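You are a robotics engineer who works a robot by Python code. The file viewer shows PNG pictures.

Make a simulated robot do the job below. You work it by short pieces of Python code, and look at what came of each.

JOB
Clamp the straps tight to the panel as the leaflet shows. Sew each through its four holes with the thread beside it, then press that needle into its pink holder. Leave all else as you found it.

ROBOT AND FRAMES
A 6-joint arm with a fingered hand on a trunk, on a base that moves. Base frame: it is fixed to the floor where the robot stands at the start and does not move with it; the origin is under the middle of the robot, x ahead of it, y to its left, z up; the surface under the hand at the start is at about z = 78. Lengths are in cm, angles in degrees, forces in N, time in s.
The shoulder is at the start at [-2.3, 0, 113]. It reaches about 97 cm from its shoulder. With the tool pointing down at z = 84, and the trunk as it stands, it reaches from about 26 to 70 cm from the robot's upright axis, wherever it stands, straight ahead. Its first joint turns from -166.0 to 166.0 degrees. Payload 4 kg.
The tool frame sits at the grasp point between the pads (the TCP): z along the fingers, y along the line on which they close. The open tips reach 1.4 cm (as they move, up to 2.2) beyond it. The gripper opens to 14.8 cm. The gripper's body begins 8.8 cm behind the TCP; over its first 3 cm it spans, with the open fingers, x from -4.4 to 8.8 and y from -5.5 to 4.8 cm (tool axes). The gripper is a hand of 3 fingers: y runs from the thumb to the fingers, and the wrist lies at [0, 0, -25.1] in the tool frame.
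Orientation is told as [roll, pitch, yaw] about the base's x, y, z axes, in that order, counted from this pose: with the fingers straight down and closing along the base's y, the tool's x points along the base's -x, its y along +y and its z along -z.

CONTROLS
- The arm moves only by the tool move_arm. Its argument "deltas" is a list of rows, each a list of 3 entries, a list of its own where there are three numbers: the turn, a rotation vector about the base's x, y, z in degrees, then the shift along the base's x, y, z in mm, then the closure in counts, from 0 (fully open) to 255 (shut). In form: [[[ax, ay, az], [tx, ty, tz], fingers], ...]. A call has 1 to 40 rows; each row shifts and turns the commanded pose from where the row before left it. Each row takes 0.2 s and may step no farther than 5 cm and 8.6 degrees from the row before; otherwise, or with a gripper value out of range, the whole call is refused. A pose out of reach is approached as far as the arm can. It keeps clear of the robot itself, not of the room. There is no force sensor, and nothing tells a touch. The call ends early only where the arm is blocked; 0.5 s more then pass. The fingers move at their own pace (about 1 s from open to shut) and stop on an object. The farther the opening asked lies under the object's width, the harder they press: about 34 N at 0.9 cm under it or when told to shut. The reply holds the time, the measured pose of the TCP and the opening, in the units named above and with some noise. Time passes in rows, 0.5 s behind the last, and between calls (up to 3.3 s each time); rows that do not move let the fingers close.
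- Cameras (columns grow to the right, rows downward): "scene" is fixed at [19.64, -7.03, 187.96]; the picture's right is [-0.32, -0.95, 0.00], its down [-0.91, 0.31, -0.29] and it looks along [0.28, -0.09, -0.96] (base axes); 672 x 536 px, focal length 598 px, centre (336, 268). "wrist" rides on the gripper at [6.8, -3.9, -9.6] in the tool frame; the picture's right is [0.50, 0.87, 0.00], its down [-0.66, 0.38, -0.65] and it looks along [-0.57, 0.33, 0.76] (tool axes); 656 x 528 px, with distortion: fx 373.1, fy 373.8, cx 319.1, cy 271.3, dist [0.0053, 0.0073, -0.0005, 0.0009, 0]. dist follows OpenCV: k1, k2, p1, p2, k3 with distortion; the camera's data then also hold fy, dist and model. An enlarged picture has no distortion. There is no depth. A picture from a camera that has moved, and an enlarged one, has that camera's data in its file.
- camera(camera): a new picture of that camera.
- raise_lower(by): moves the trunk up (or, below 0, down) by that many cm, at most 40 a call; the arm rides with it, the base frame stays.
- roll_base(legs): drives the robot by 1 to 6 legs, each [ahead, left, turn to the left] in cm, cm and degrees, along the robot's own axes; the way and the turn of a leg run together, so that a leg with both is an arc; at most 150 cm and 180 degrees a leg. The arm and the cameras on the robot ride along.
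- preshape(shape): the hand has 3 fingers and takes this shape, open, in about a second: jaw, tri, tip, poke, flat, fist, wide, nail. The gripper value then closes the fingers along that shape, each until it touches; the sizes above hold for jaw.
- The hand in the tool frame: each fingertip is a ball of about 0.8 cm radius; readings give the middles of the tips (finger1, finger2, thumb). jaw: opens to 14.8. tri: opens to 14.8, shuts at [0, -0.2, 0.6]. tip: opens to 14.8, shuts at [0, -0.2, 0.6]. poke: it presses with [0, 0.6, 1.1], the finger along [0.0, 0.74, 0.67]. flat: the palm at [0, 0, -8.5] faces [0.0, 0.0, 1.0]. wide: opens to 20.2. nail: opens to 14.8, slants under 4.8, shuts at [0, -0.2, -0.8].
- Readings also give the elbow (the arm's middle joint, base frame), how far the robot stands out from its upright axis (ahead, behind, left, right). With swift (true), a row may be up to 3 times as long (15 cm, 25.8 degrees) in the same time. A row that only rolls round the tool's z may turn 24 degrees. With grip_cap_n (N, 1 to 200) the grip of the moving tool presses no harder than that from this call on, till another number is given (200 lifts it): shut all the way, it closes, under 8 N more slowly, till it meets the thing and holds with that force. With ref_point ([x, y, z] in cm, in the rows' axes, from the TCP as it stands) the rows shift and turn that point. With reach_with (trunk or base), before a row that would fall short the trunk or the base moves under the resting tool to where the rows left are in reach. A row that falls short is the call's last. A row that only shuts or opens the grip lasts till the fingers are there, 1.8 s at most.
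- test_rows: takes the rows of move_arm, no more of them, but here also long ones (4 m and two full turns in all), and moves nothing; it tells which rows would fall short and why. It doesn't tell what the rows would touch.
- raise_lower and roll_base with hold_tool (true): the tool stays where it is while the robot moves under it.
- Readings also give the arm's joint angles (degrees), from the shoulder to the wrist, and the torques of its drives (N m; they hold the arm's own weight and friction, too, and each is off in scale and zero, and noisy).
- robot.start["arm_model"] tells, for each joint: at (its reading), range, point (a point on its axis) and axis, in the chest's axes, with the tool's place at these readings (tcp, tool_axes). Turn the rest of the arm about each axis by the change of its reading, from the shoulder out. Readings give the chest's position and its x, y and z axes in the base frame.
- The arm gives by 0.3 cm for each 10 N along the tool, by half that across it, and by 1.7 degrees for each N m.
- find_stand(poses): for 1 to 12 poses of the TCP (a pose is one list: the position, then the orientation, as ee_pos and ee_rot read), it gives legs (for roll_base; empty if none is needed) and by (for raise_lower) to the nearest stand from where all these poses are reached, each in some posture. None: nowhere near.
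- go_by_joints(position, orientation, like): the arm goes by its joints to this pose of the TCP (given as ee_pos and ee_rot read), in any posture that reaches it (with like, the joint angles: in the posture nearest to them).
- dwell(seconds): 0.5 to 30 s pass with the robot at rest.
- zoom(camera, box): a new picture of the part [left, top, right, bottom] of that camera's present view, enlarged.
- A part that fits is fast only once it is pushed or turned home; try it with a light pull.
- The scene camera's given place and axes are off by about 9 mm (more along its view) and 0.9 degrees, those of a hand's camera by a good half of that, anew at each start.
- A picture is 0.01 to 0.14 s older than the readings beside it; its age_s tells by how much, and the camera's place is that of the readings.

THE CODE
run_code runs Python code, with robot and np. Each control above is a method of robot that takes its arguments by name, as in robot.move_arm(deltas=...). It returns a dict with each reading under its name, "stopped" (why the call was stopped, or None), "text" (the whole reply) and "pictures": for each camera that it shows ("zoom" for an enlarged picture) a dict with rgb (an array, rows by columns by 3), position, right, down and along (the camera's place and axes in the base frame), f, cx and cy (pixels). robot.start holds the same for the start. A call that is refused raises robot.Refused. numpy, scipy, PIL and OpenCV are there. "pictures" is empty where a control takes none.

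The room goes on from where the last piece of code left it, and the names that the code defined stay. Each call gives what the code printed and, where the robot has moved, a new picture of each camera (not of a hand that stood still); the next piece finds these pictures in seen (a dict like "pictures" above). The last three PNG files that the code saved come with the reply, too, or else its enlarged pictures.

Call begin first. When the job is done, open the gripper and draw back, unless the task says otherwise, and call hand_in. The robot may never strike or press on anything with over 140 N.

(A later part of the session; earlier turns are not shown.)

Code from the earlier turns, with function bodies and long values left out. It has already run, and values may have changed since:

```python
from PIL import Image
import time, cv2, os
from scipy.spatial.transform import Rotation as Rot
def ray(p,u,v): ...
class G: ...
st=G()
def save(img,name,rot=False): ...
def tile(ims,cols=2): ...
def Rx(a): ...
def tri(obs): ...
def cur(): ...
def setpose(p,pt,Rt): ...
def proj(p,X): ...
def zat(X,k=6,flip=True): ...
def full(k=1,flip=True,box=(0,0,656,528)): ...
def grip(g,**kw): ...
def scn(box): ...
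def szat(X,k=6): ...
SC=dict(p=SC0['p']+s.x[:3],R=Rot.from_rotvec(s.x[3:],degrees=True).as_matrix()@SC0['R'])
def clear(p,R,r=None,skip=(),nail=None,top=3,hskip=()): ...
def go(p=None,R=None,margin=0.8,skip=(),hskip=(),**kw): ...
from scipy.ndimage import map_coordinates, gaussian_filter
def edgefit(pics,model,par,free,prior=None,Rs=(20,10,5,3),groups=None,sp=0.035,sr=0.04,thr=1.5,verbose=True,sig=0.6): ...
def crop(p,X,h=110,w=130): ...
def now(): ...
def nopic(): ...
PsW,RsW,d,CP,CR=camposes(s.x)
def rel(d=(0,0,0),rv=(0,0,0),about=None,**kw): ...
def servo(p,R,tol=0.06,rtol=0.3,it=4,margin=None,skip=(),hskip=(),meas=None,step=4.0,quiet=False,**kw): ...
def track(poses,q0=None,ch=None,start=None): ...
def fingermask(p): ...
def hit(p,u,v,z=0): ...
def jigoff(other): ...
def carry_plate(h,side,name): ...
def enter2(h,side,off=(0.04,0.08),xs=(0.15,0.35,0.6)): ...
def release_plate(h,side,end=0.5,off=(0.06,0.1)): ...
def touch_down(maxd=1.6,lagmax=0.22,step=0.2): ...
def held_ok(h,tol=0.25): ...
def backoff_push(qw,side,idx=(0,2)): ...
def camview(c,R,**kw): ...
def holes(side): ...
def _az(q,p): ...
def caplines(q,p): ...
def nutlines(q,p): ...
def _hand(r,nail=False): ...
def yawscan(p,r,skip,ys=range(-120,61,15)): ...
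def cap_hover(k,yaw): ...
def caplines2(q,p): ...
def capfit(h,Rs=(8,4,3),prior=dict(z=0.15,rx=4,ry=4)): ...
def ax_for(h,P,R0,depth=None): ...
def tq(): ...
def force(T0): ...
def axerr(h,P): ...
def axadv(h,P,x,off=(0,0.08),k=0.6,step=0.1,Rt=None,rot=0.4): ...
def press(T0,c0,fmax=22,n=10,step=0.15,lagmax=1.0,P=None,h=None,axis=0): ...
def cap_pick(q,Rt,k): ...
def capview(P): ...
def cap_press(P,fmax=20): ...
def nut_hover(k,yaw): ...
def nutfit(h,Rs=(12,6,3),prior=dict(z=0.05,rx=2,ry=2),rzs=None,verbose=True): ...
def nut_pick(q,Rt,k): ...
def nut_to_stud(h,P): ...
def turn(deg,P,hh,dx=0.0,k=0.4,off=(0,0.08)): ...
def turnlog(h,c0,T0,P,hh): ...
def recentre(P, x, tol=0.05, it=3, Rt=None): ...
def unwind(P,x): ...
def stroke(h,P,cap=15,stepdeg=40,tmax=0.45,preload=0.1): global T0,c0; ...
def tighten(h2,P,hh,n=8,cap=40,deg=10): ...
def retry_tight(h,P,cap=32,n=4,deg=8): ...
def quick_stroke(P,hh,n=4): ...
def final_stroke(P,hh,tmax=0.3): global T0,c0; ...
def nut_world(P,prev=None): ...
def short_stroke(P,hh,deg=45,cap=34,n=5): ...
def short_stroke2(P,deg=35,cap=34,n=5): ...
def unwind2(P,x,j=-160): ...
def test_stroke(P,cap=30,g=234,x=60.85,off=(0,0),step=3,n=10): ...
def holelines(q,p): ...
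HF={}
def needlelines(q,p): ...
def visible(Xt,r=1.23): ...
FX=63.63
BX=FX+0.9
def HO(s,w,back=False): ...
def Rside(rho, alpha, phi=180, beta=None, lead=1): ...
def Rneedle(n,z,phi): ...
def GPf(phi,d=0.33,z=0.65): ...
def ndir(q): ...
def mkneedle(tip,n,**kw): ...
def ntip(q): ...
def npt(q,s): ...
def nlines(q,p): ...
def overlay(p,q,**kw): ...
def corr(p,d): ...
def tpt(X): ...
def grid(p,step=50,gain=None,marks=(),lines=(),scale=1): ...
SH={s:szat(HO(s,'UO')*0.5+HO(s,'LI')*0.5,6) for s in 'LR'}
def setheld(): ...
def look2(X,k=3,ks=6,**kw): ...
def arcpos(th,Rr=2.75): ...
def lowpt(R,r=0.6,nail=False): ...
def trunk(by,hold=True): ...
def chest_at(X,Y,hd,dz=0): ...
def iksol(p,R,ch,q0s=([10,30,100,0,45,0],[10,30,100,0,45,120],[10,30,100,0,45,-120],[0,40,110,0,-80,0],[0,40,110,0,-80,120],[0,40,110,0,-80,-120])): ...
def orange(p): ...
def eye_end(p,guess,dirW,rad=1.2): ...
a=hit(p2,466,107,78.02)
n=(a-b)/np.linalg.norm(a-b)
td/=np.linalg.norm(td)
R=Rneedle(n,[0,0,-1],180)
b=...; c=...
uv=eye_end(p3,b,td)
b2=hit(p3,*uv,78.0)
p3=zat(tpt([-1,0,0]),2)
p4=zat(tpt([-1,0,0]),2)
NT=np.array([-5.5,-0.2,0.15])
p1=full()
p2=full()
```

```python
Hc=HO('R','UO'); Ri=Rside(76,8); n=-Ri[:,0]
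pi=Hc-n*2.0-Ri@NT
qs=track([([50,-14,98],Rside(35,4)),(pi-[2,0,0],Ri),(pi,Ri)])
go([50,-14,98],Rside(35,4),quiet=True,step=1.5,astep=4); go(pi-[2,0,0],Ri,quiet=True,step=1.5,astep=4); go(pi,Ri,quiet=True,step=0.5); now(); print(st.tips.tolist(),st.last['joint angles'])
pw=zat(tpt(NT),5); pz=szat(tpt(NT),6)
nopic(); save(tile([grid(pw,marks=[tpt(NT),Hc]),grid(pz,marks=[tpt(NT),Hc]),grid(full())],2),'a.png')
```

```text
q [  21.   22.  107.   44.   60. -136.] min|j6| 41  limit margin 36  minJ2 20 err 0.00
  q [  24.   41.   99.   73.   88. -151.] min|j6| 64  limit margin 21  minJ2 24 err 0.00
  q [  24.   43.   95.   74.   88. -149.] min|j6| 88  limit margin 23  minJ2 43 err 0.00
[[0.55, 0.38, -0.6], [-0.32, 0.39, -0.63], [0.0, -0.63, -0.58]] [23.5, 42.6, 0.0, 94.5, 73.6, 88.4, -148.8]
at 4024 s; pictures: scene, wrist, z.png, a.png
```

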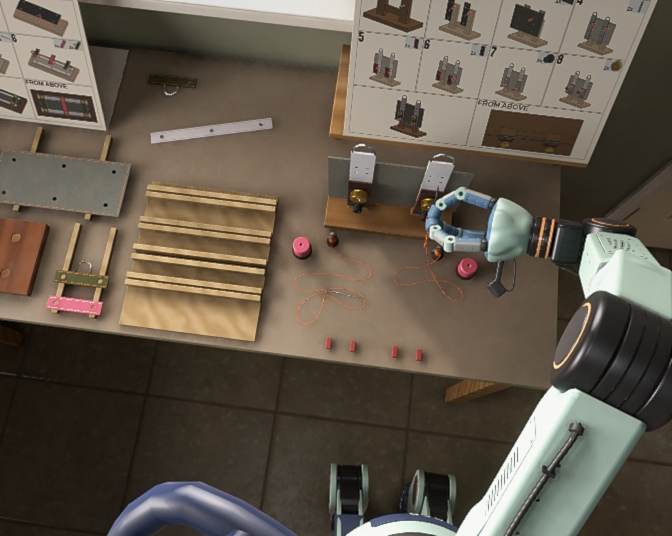

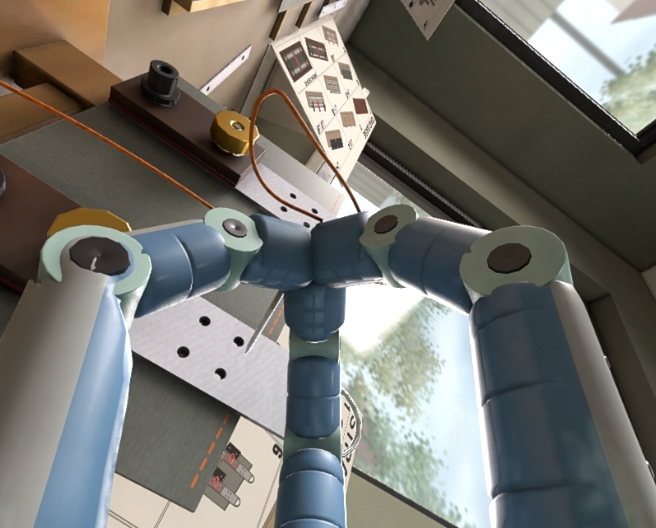

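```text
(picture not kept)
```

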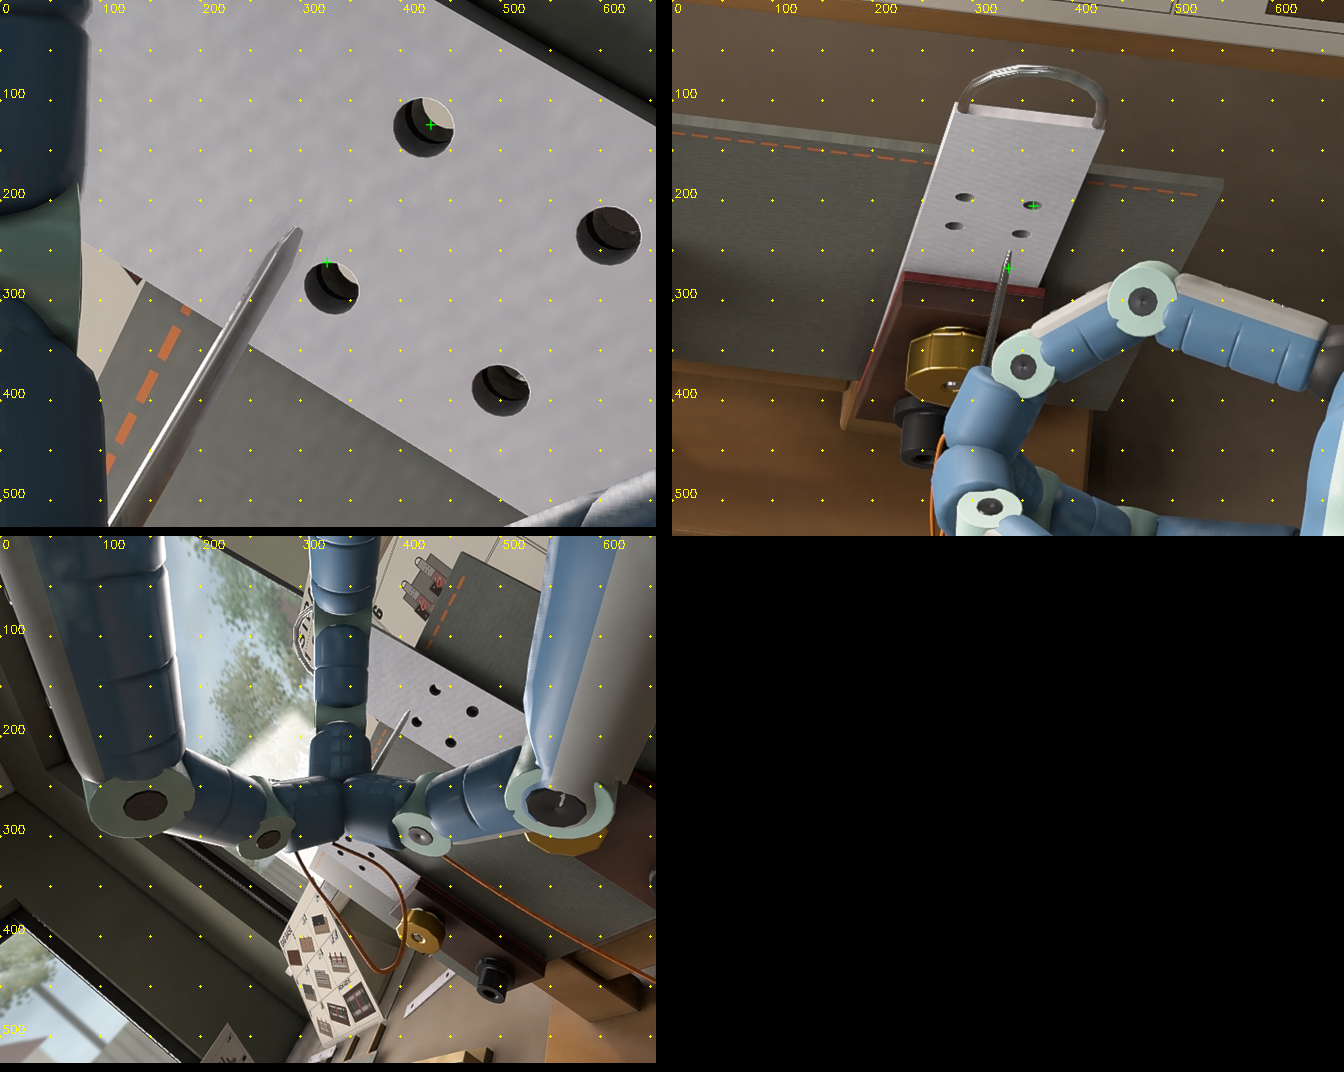

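```python
def holeloc(p,s,back=False,Rs=(14,7,3),use=(0,1,2,3),verbose=True):
    q=dict(HF[s],x=BX if back else FX,s=0.)
    q=edgefit([fingermask(p)],lambda q,p:[L for i,L in enumerate(holelines(q,p)) if i in use],q,['s'],prior=dict(s=1e-3),groups=[0],Rs=Rs,sp=0.06,sr=0.05,verbose=False); d=q['_D'][0]
    if verbose: print('holeloc',d.round(3))
    Rt=Rot.from_rotvec(d[3:],degrees=True).as_matrix()@p['tR']; pt=p['position']+d[:3]-Rt@CP; o=dict(p); setpose(o,pt,Rt); return o
def plane(p,uv1,uv2):
    o,a=ray(p,*uv1); _,b=ray(p,*uv2); m=np.cross(a,b); return m/np.linalg.norm(m)
def meas2(pw,t1,s1,pz,t2,s2):
    a,e=tri([(pw,*t1),(pz,*t2)]); n=np.cross(plane(pw,t1,s1),plane(pz,t2,s2)); n/=np.linalg.norm(n)
    if (proj(pw,a+0.1*n)-proj(pw,a))@(np.array(t1)-np.array(s1))<0: n=-n
    print('end',a.round(3),e,'dir',n.round(3),'| tool',(pw['tR'].T@(a-pw['tp'])).round(2),(pw['tR'].T@n).round(3)); return a,n
for s in 'LR': print(edgefit([SH[s]|dict(position=SC['p'])],holelines,dict(HF[s],x=FX),['y','z'],Rs=(12,6,3))['y'])
pc=holeloc(pw,'R'); a,n=meas2(pc,(298,230),(125,525),pz,(337,251),(314,365)); print(Hc)
NT=pc['tR'].T@(a-pc['tp']); ND=pc['tR'].T@n; NE=NT-ND*7.1; setheld(); print(NT,NE)
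```

```text
y=2.694(0.006) z=98.452(0.009) | n [112] med [0.3]
2.693914095010139
y=-9.261(0.007) z=98.449(0.009) | n [111] med [0.4]
-9.26121380986119
holeloc [ 0.001 -0.055 -0.041  0.059  0.026 -0.005]
end [62.097 -9.622 99.658] [0.016, 0.016] dir [ 0.991 -0.091  0.102] | tool [-5.83  0.18  0.21] [-0.997  0.076  0.025]
[ 63.63  -10.176  99.327]
[-5.834  0.18   0.212] [ 1.244 -0.36   0.034]
at 4024 s; pictures: none, as the robot has not moved
```

```python
def align(R,nt,nd):
    v=np.cross(R@nt,nd); s=np.linalg.norm(v); return (Rot.from_rotvec(v/s*np.arctan2(s,(R@nt)@nd)).as_matrix() if s>1e-9 else np.eye(3))@R
def maxins(R,Hc,nd,end,r,nail,mg=0.25):
    h=st.held; st.held=None
    for d in np.arange(0,6,0.05):
        c_=clear(Hc+nd*d-R@end,R,r=r,top=1,nail=nail)[0]
        if c_[0]<mg: break
    st.held=h; return round(d,2),c_[1:]
nd=np.array([1,-0.03,0.0]); nd/=np.linalg.norm(nd); R0=align(st.tR,ND,nd)
for dr in(-8,-4,0,4,8): print(dr,maxins(Rx(dr)@R0,Hc,nd,NT,0.6,True))
```

```text
-8 (np.float64(1.9), ('SR', 'f21'))
-4 (np.float64(2.15), ('SR', 'f21'))
0 (np.float64(2.2), ('PJ', 'f21'))
4 (np.float64(1.9), ('PJ', 'f21'))
8 (np.float64(1.6), ('PJ', 'f21'))
at 4024 s; pictures: none, as the robot has not moved
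```

```python
Ri=Rx(-2)@R0; aim=Hc+[0,0.03,0]
servo(aim-nd*1.5-Ri@NT,Ri,tol=0.1,it=2,step=0.5); servo(aim-nd*0.5-Ri@NT,Ri,tol=0.05,it=3,step=0.3)
def look(s,X,back=False,k=6,extra=(),use=(0,1,2,3)):
    global pw,pz
    pw=holeloc(zat(X,k),s,back,use=use); pz=szat(X,6); T=lambda v:pw['tp']+pw['tR']@v
    mk=[T(NT),T(NE)]+list(extra); nopic(); save(tile([grid(pw,marks=mk),grid(crop(pz,X),marks=mk)],2),'a.png')
def crop(p,X,k=2):
    u,v=proj(p,X); h,w=p['rgb'].shape[:2]; W,H=w//k,h//k; l=int(min(max(0,u-W/2),w-W)); t=int(min(max(0,v-H/2),h-H))
    q=dict(p); q['rgb']=cv2.resize(np.ascontiguousarray(p['rgb'][t:t+H,l:l+W]),None,fx=k,fy=k,interpolation=cv2.INTER_CUBIC); q['f']=p['f']*k; q['cx']=(p['cx']-l+0.5)*k-0.5; q['cy']=(p['cy']-t+0.5)*k-0.5; q.pop('mask',None); q.pop('_s',None)
    global pzc; pzc=q; return q
look('R',Hc+[-0.4,0.6,-0.6],extra=[Hc]); print(st.tips.tolist())
```

```text
servo 2 at [56.29 -9.94 99.54] err [0.01 0.03 0.06] [-0.11  0.18  0.28] w 0.0
servo 3 at [57.29 -9.84 99.58] err [ 0.01 -0.11  0.01] [-0.07 -0.13 -0.23] w 0.0
holeloc [-0.006 -0.024  0.017  0.006 -0.004 -0.001]
[[0.55, 0.38, -0.6], [-0.32, 0.39, -0.63], [0.0, -0.63, -0.58]]
at 4038 s; pictures: scene, wrist, z.png, a.png
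```

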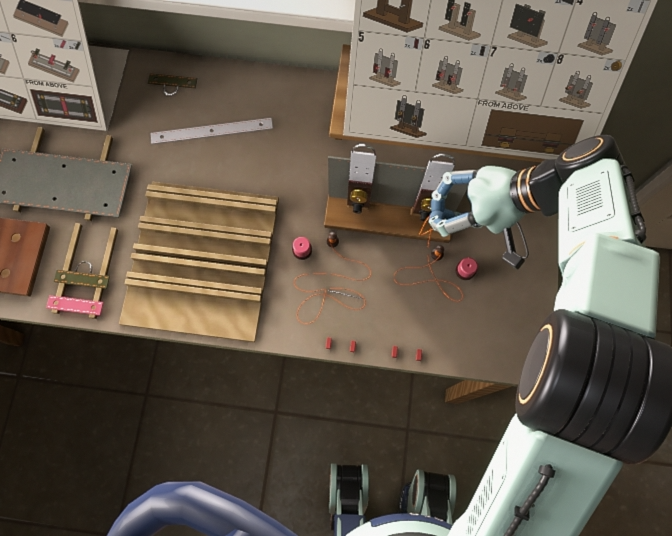

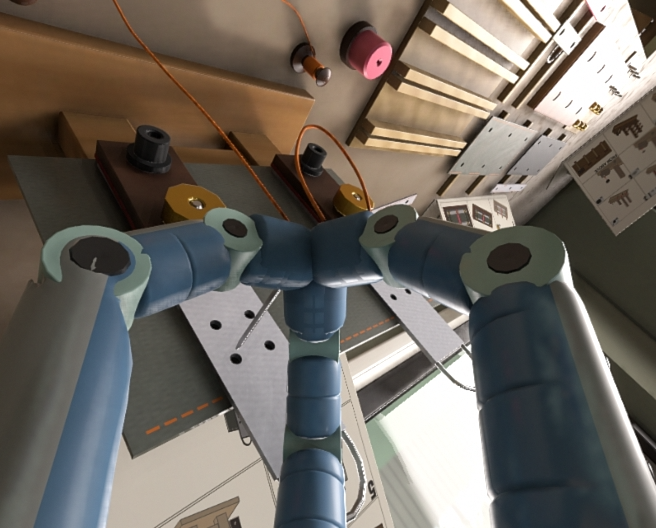

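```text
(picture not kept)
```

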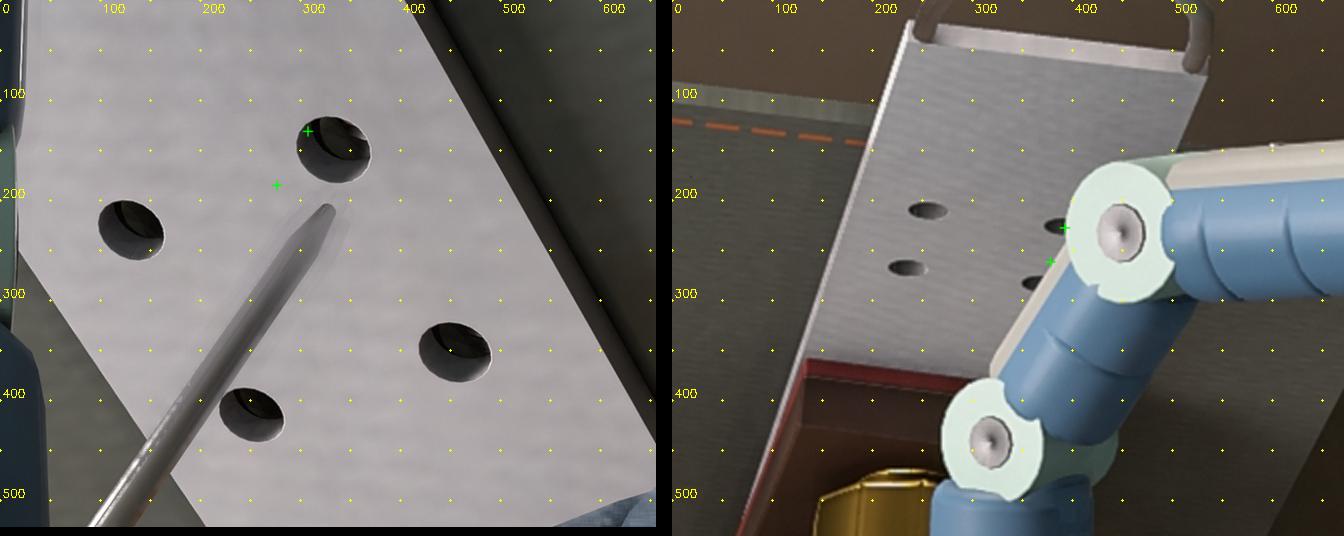

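```python
print(st.tR.round(3)); print(Ri.round(3)); print(Rside(76,8).round(3)); print(R0.round(3)); print(cur()[1].round(3)); print(st.last['joint angles'],st.last['ee_rot'],st.last['ee_pos'],st.last['trunk travel left (down, up)'])
print(pw['tp'],st.tp)
```

```text
[[-0.995  0.084  0.05 ]
 [ 0.071  0.277  0.958]
 [ 0.067  0.957 -0.281]]
[[-0.995  0.083  0.054]
 [ 0.075  0.278  0.958]
 [ 0.065  0.957 -0.283]]
[[-0.99   0.     0.139]
 [ 0.135  0.242  0.961]
 [-0.034  0.97  -0.24 ]]
[[-0.995  0.083  0.054]
 [ 0.073  0.244  0.967]
 [ 0.067  0.966 -0.249]]
[[-0.998  0.056  0.017]
 [ 0.054  0.762  0.646]
 [ 0.023  0.645 -0.764]]
[15.8, 31.2, 0.0, 88.8, 44.9, 69.7, -123.3] [40.2, 1.5, -28.7] [47.18, -33.94, 99.47] [-25.7, 6.0]
[57.286 -9.863 99.6  ] [57.291 -9.839 99.582]
at 4038 s; pictures: none, as the robot has not moved
```

```python
R0=np.diag([-1.,1,-1])
import types,builtins
def gl(f):
    out=set()
    def rec(co):
        import dis
        for i in dis.get_instructions(co):
            if i.opname=='LOAD_GLOBAL': out.add(i.argval)
        for k in co.co_consts:
            if isinstance(k,types.CodeType): rec(k)
    rec(f.__code__); return out
used={}
todo=['now','go','rel','servo','send','grip','shape','zat','szat','scn','full','edgefit','jmove','jslow','to_level','to_down','roll','track','ik','fk','clear','hit','tri','draw','touch_down','force','camview','base_to','sync','holeloc','recentre']
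seen_=set()
while todo:
    n_=todo.pop()
    if n_ in seen_: continue
    seen_.add(n_); f_=globals().get(n_)
    if isinstance(f_,types.FunctionType) and f_.__globals__ is globals():
        for g_ in gl(f_):
            if not hasattr(builtins,g_): used.setdefault(g_,[]).append(n_); todo.append(g_)
print({k:v for k,v in used.items() if not isinstance(globals().get(k),types.FunctionType)})
print([k for k in used if isinstance(globals().get(k),types.FunctionType)])
```

```text
{'st': ['recentre', 'now', 'rel', 'move', 'send', 'sync', 'cur', 'roll', 'servo', 'err', 'clear', 'hand', 'tq', 'chest', 'qnow', 'touch_down', 'jrows', 'full', 'zat', 'rawuv', 'shape'], 'np': ['recentre', 'now', 'toolest', 'RC', 'fuse', 'b2w', 'rel', 'move', 'send', 'sync', 'rows_to', 'w2b', 'fingermask', 'edgefit', 'proj', 'smooth', 'holelines', 'circ', 'base_to', 'camview', 'servo', 'err', 'pathclear', 'clear', 'hand', '_hand', '_hand0', 'g2r', 'go', 'force', 'tq', 'fk', 'chest', 'qnow', 'draw', 'tri', 'ray', 'ik', 'track', 'to_down', 'jn', 'jrows', 'to_level', 'jslow', 'mosaic', 'fixpic', 'szat', 'rawuv'], 'robot': ['now', 'send', 'sync', 'base_to', 'roll', 'zoom', 'shape'], 'RAW': ['now'], 'Rot': ['fuse', 'rpy2R', 'rel', 'R2rpy', 'send', 'rows_to', 'holeloc', 'projd', 'Rz', 'err', 'pathclear', 'fk', 'ik', 'track', 'jrows'], 'CAMR2': ['fuse'], 'EB': ['fuse'], 'CAMP2': ['fuse'], 'RW': ['fuse', 'b2w', 'mv', 'brief', 'w2b', 'cur', 'roll', 'chest', 'jrows'], 'R0': ['rpy2R', 'R2rpy'], 'HF': ['holeloc'], 'CP': ['holeloc', 'setpose', 'camview', 'rawuv'], 'BX': ['holeloc'], 'FX': ['holeloc'], 'cv2': ['fingermask', 'draw', 'ray', 'mosaic'], 'CR': ['setpose', 'rawuv'], 'ENV': ['clear'], 'JI': ['tq', 'fk', 'qnow'], 'AM': ['fk'], 'LIM': ['track'], 'SC': ['scn', 'szat']}
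['rel', 'now', 'rpy2R', 'RC', 'toolest', 'fuse', 'b2w', 'cur', 'mv', 'w2b', 'move', 'rows_to', 'send', 'brief', 'R2rpy', 'sync', 'holelines', 'setpose', 'edgefit', 'fingermask', 'map_coordinates', 'smooth', 'least_squares', 'projd', 'proj', 'gaussian_filter', 'circ', 'Rz', 'roll', 'go', 'servo', 'pathclear', 'err', 'clear', 'g2r', 'hand', '_hand', '_hand0', 'qnow', 'fk', 'tq', 'chest', 'ray', 'ik', 'jmove', 'jn', 'jrows', 'jslow', 'zoom', 'fixpic', 'mosaic', 'scn', 'rawuv']
at 4038 s; pictures: none, as the robot has not moved
```

```python
def rpy2R(r,_R=np.diag([-1.,1,-1])): return Rot.from_euler('xyz',r,degrees=True).as_matrix()@_R
now(); print(st.tR.round(3),cur()[1].round(3),clear(st.tp,st.tR,r=0.6))
rel([-1.5,0,0],step=0.5); now()
servo(aim-nd*2.0-Ri@NT,Ri,tol=0.1,it=2,step=0.5,astep=4,margin=0.5); servo(aim-nd*0.6-Ri@NT,Ri,tol=0.05,it=3,step=0.3)
look('R',Hc+[-0.4,0.6,-0.6],extra=[Hc]); print(st.tips.tolist())
```

```text
[[-0.998  0.054  0.012]
 [ 0.049  0.761  0.647]
 [ 0.026  0.646 -0.762]] [[-0.998  0.056  0.017]
 [ 0.054  0.762  0.646]
 [ 0.023  0.645 -0.764]] [(0.38, 'SR', 'held'), (0.68, 'PJ', 'held'), (0.98, 'GR', 'held')]
servo 2 at [55.87 -9.88 99.63] err [-0.07 -0.02 -0.03] [ 0.06 -0.18  0.44] w 0.0
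servo 3 at [57.12 -9.87 99.53] err [ 0.07 -0.08  0.07] [ 0.02  0.32 -0.13] w 0.0
holeloc [-0.149 -0.051  0.006  0.025  0.013  0.026]
[[0.55, 0.38, -0.6], [-0.32, 0.39, -0.63], [0.0, -0.63, -0.58]]
at 4054 s; pictures: scene, wrist, z.png, a.png
```

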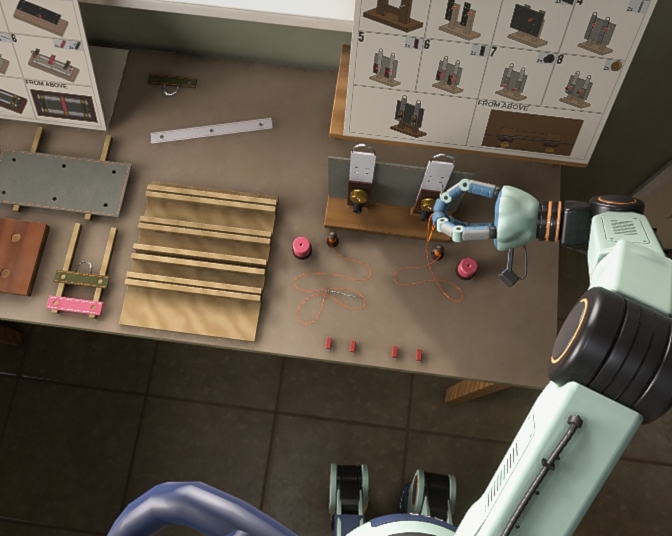

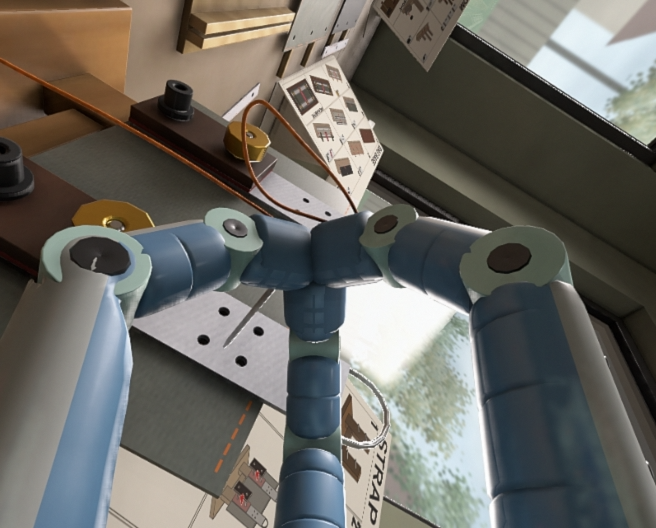

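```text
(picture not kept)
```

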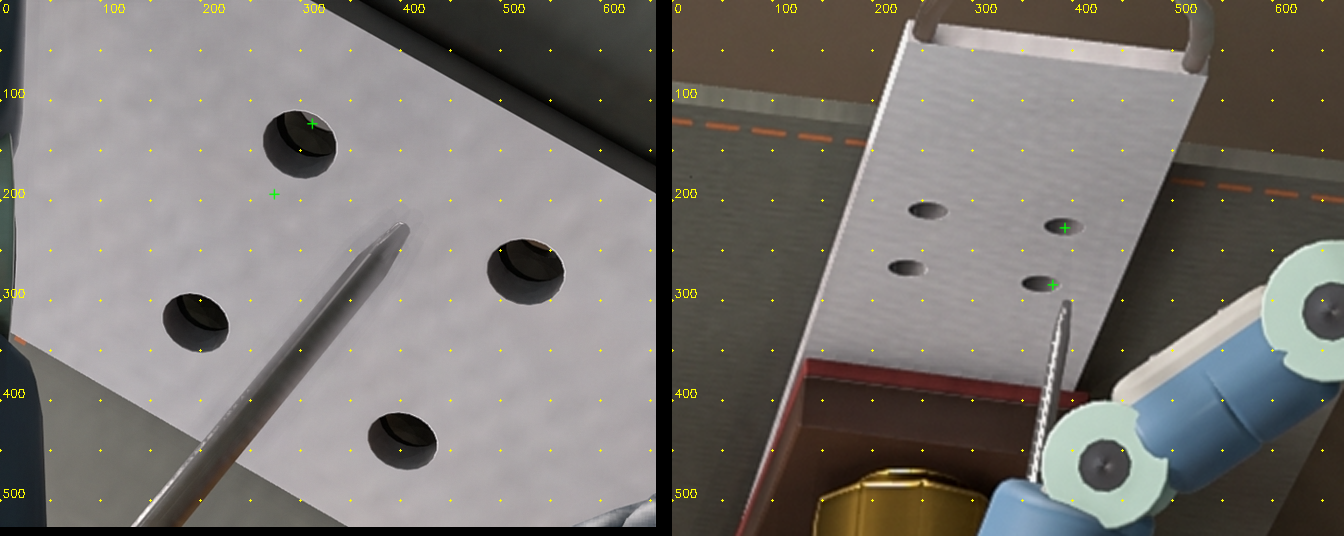

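```python
def holeloc(p,s,back=False,use=(0,1,2,3),verbose=True,rng=40):
    q=dict(HF[s],x=BX if back else FX,s=0.); fingermask(p)
    I=gaussian_filter(p['rgb'].astype(np.float32).mean(2),1.0); h,w=I.shape
    ring=lambda k:np.concatenate([proj(p,L) for i,L in enumerate(holelines(dict(q,r=q['r']*k),p)) if i in use])
    ui,uo=ring(0.88),ring(1.12); best=(-1e9,0,0)
    def sc(dx,dy):
        a_=map_coordinates(I,[uo[:,1]+dy,uo[:,0]+dx],order=1,mode='nearest'); b_=map_coordinates(I,[ui[:,1]+dy,ui[:,0]+dx],order=1,mode='nearest'); return np.clip(np.abs(a_-b_)/(a_+b_+20),0,0.12).mean()-0.5*np.std(a_)/a_.mean()*0.2
    for stp,rg in((3,rng),(1,3)):
        c0=best[1:]
        best=max((sc(c0[0]+dx,c0[1]+dy),c0[0]+dx,c0[1]+dy) for dx in range(-rg,rg+1,stp) for dy in range(-rg,rg+1,stp))
    D=np.linalg.norm(np.array([q['x'],q['y'],q['z']])-p['position']); sh=-(best[1]*p['right']+best[2]*p['down'])*D/p['f']
    o=dict(p); setpose(o,p['tp']+sh,p['tR'])
    q=edgefit([o],lambda q,p:[L for i,L in enumerate(holelines(q,p)) if i in use],q,['s'],prior=dict(s=1e-3),groups=[0],Rs=(3,2),sp=0.06,sr=0.05,verbose=False); d=q['_D'][0]
    Rt=Rot.from_rotvec(d[3:],degrees=True).as_matrix()@o['tR']; pt=o['position']+d[:3]-Rt@CP; setpose(o,pt,Rt)
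    if verbose: print('holeloc',(pt-p['tp']).round(3),'score %.3f'%best[0],best[1:])
    return o
now(); pa=holeloc(zat(Hc+[-0.4,0.6,-0.6],6),'R'); robot.dwell(seconds=4); now(); pb=holeloc(zat(Hc+[-0.4,0.6,-0.6],6),'R'); pz=szat(Hc,6)
nopic(); save(tile([grid(pa,marks=[Hc]),grid(pb,marks=[Hc],lines=holelines(dict(HF['R'],x=FX),None)),grid(crop(pz,Hc))],2),'a.png')
```

```text
holeloc [ 0.115 -0.067  0.009] score 0.117 (-8, 16)
holeloc [ 0.115 -0.066  0.008] score 0.117 (-9, 15)
at 4063 s; pictures: scene, wrist, z.png, a.png
```

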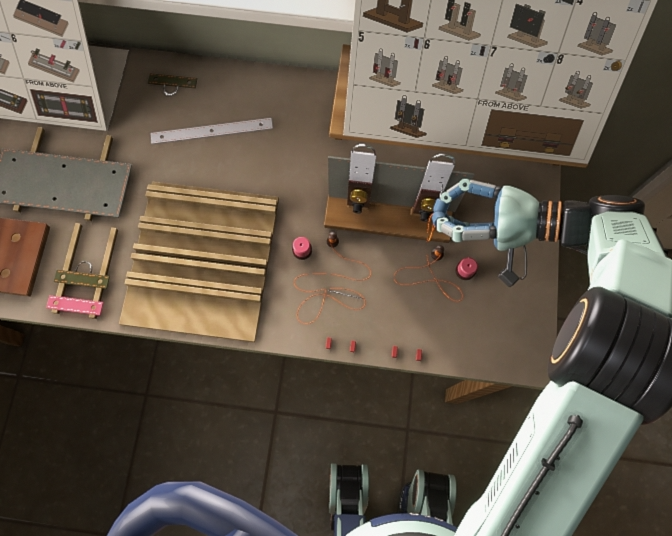

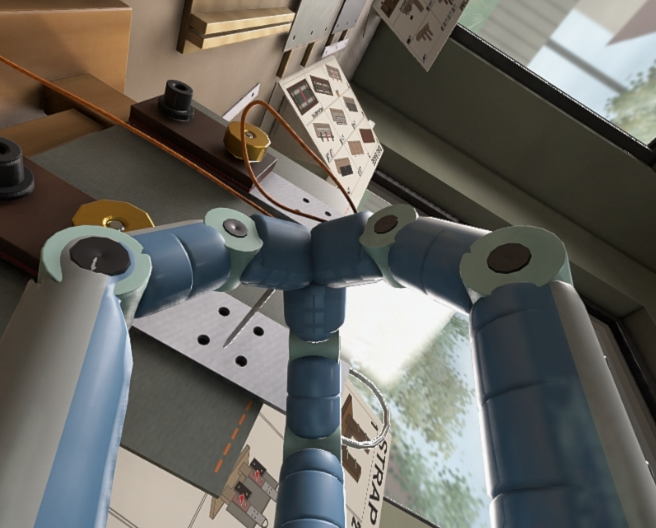

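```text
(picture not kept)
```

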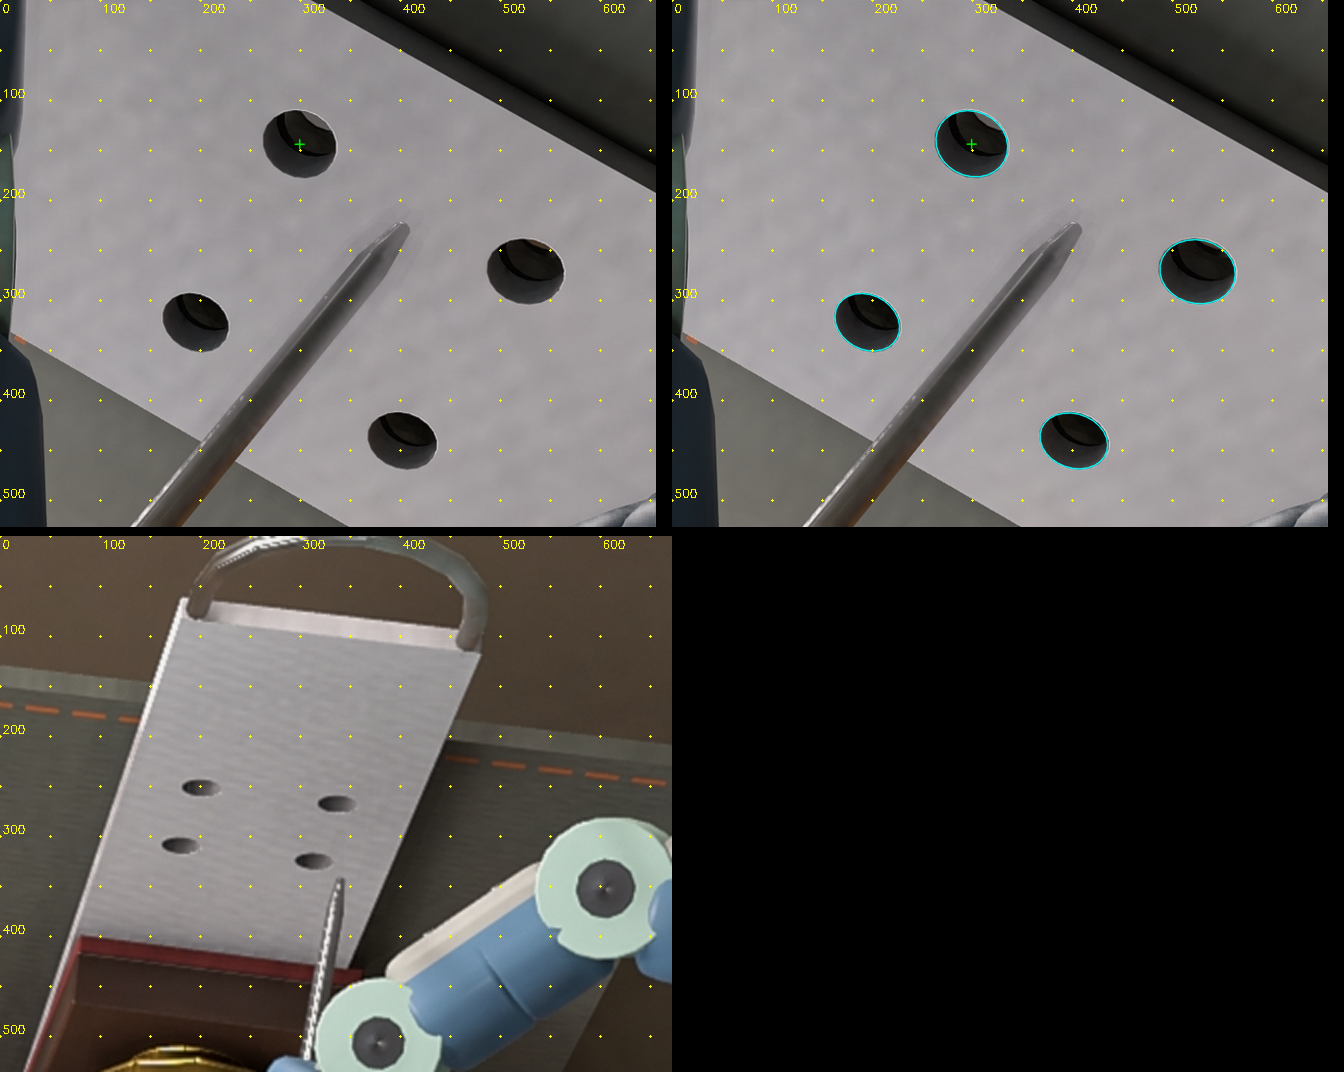

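```python
def upd(pw,a,n,tip=True):
    global NT,ND,NE
    ND=pw['tR'].T@n*(1 if tip else -1); e=pw['tR'].T@(a-pw['tp'])
    NT=e if tip else e+ND*7.1; NE=NT-ND*7.1; setheld()
a,n=meas2(pb,(404,228),(152,525),pzc,(340,343),(309,520)); upd(pb,a,n)
nd=np.array([1,-0.03,-0.03]); nd/=np.linalg.norm(nd); Ra=align(st.tR,ND,nd)
for dr in(-8,-4,0,4,8): print(dr,maxins(Rx(dr)@Ra,Hc,nd,NT,0.6,True))
```

```text
end [ 63.    -10.417  98.427] [0.006, 0.006] dir [ 0.986 -0.093 -0.14 ] | tool [-5.84 -0.75  0.16] [-0.997 -0.083  0.004]
-8 (np.float64(1.75), ('SR', 'f21'))
-4 (np.float64(2.05), ('SR', 'f21'))
0 (np.float64(2.25), ('SR', 'f21'))
4 (np.float64(2.4), ('SR', 'f21'))
8 (np.float64(2.55), ('SR', 'f21'))
at 4063 s; pictures: none, as the robot has not moved
```

```python
def vpose(s,back=False,use=(0,1,2,3),X=None,k=6):
    global pw
    now(); X=np.array([BX+0.3 if back else FX-0.3,HF[s]['y'],HF[s]['z']]) if X is None else X
    pw=holeloc(zat(X,k),s,back,use=use,verbose=False); return pw['tp'],pw['tR']
def vservo(s,end,target,back=False,tol=0.05,it=5,use=(0,1,2,3),gain=0.7,k=6):
    for i in range(it+1):
        tp,tR=vpose(s,back,use,k=k); d=np.array(target)-(tp+tR@end)
        if np.linalg.norm(d)<tol or i==it: break
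        rel(d*(gain if np.linalg.norm(d)<0.3 else 1),step=0.2)
    print('vservo',i,'left',d.round(3),'corr',(tp-st.tp).round(2)); return d
Ri=Rx(3)@Ra
servo(aim-nd*0.9-Ri@NT,Ri,tol=0.15,it=2,step=0.3,astep=2)
vservo('R',NT,aim-nd*0.3)
look('R',Hc+[-0.3,0.6,-0.6],extra=[Hc]); print(st.tips.tolist())
```

```text
servo 2 at [ 56.87 -10.01  99.89] err [-0.01 -0.01 -0.07] [-0.22 -0.08  0.35] w 0.0
vservo 3 left [ 0.024 -0.011  0.012] corr [ 0.12 -0.    0.03]
holeloc [ 0.124 -0.003  0.034] score 0.101 (-1, 13)
[[0.55, 0.38, -0.6], [-0.32, 0.39, -0.63], [0.0, -0.63, -0.58]]
at 4077 s; pictures: scene, wrist, z.png, a.png
```

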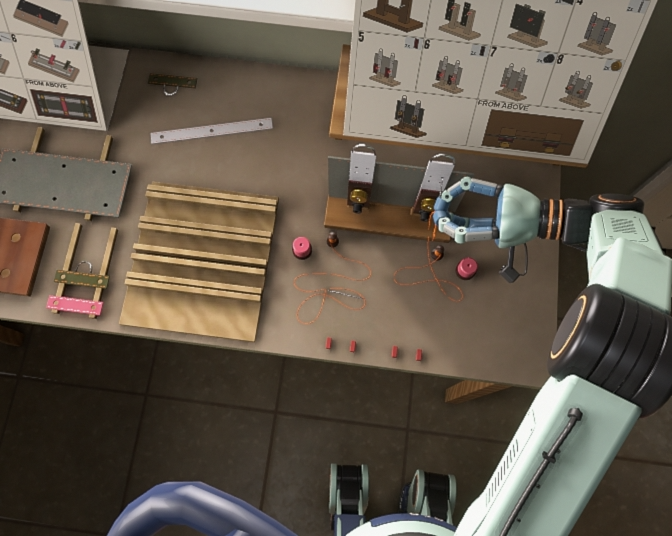

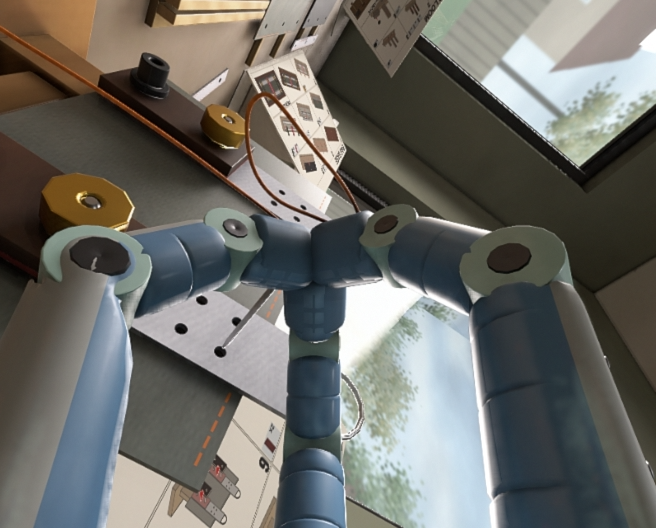

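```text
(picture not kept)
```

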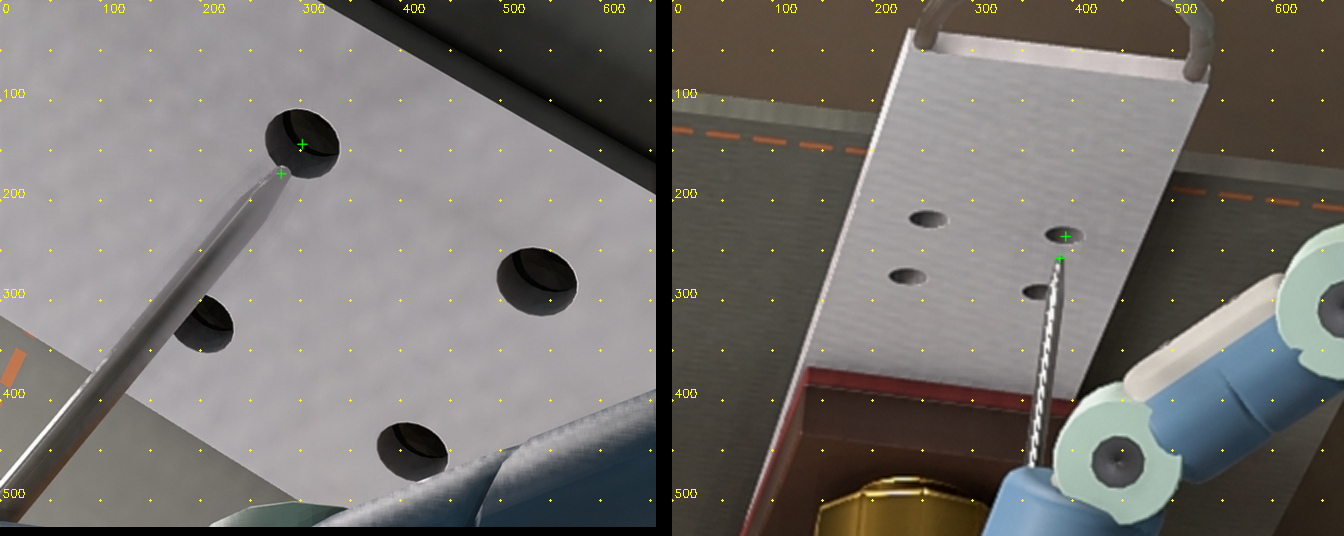

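```python
def feed(s,end,aim,nd,d0,d1,back=False,step=0.3,use=(0,1,2,3),vis=True,lat=0.7):
    for d in np.linspace(d0,d1,int(np.ceil(abs(d1-d0)/step-1e-6))+1)[1:]:
        tp,tR=(pw['tp'],pw['tR']) if vis else (st.tp+feed.off,st.tR); e=aim+nd*d-(tp+tR@end); ax=nd*(e@nd)
        rel(ax+(e-ax)*lat,step=0.12)
        if vis: tp,tR=vpose(s,back,use); feed.off=tp-st.tp
        else: now(); tp,tR=st.tp+feed.off,st.tR
        print('d %.2f'%d,(tp+tR@end-aim).round(2),feed.off.round(2),st.tips[:,:2].ravel().tolist())
feed('R',NT,aim,nd,-0.3,0.3); look('R',Hc+[-0.3,0.6,-0.6],extra=[Hc]); i1=Image.open('a.png').copy()
feed('R',NT,aim,nd,0.3,1.1); look('R',Hc+[-0.3,0.6,-0.6],extra=[Hc]); i2=Image.open('a.png').copy()
save(tile([np.array(i1),np.array(i2)],1),'a.png')
```

```text
d 0.00 [-0.01  0.02  0.06] [ 0.1  -0.11  0.08] [0.55, 0.38, -0.32, 0.39, 0.0, -0.63]
d 0.30 [ 0.36 -0.05 -0.02] [ 0.06 -0.09 -0.04] [0.55, 0.38, -0.32, 0.39, 0.0, -0.63]
holeloc [ 0.064 -0.078 -0.038] score 0.073 (-14, 7)
d 0.57 [ 0.59  0.1  -0.02] [ 0.08 -0.07 -0.02] [0.55, 0.38, -0.32, 0.39, 0.0, -0.63]
d 0.83 [ 0.79 -0.09 -0.01] [ 0.12 -0.06  0.02] [0.55, 0.38, -0.32, 0.39, 0.0, -0.63]
d 1.10 [ 1.11 -0.07 -0.02] [ 0.11 -0.01  0.01] [0.55, 0.38, -0.32, 0.39, 0.0, -0.63]
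holeloc [ 0.112 -0.003  0.012] score 0.058 (-8, 8)
at 4091 s; pictures: scene, wrist, z.png, a.png
```

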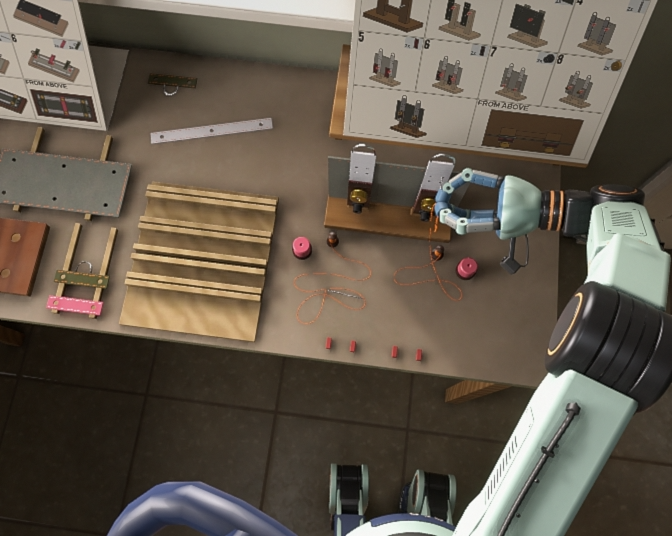

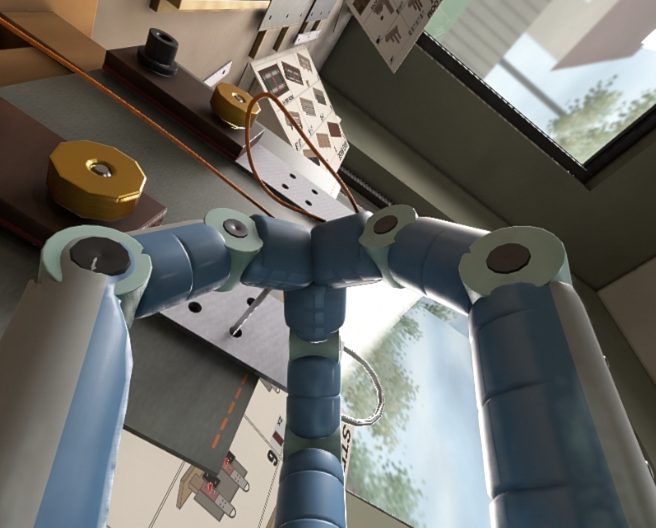

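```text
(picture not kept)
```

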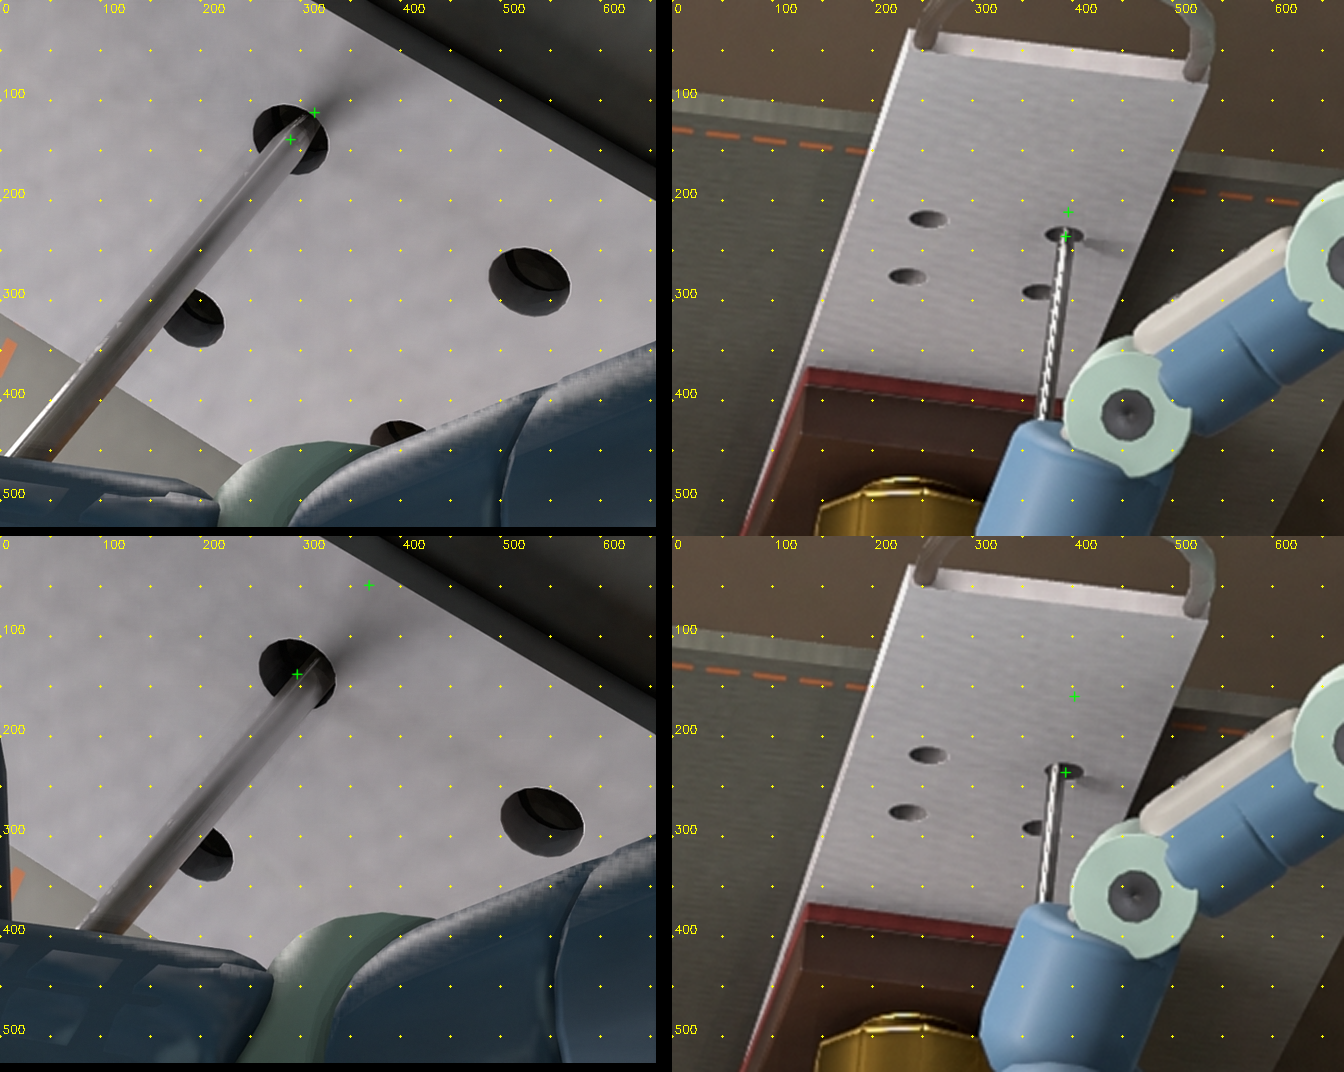

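```python
feed('R',NT,aim,nd,1.1,2.35,vis=False,step=0.42); st.held=None; print(clear(st.tp+feed.off,st.tR,r=0.6))
pw=zat(Hc+[-1,0.3,-0.3],3); pz=szat(Hc,6)
nopic(); save(tile([grid(pw),grid(crop(pz,Hc))],2),'a.png')
```

```text
d 1.52 [ 1.52  0.03 -0.08] [ 0.11 -0.01  0.01] [0.55, 0.38, -0.32, 0.39, 0.0, -0.63]
d 1.93 [ 1.98 -0.04  0.05] [ 0.11 -0.01  0.01] [0.55, 0.38, -0.32, 0.39, 0.0, -0.63]
d 2.35 [ 2.35 -0.05 -0.22] [ 0.11 -0.01  0.01] [0.55, 0.38, -0.32, 0.39, 0.0, -0.63]
[(0.22, 'SR', 'f21'), (0.46, 'PJ', 'f21'), (0.99, 'GR', 'f21')]
at 4100 s; pictures: scene, wrist, z.png, a.png
```

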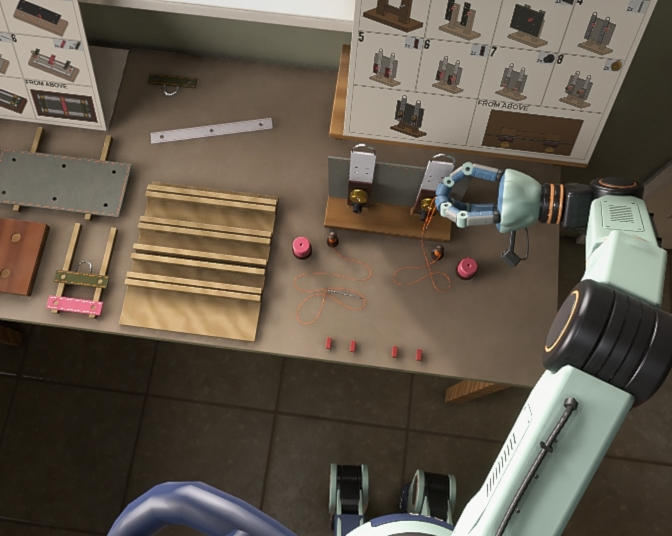

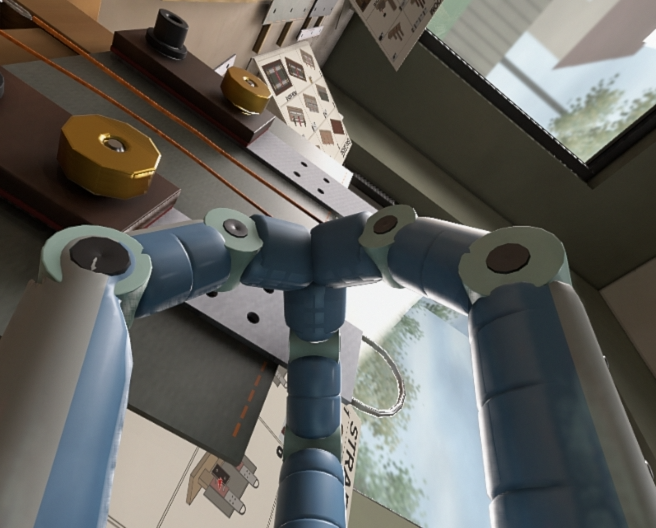

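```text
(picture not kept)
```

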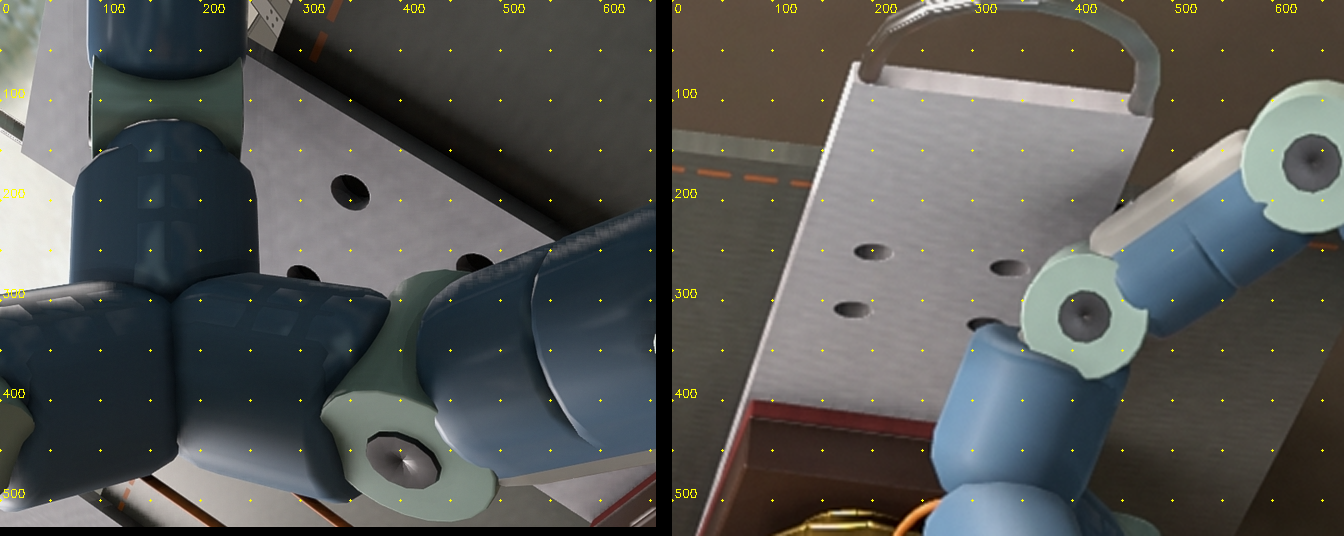

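```python
rel([-3,0,0],step=0.4); now(); 
pz=scn([390,170,480,310]); p1=full(); 
nopic(); save(tile([grid(p1),grid(pz)],2),'a.png'); print(st.tp.round(2))
```

```text
[ 57.04 -10.04  99.58]
at 4106 s; pictures: scene, wrist, z.png, a.png
```

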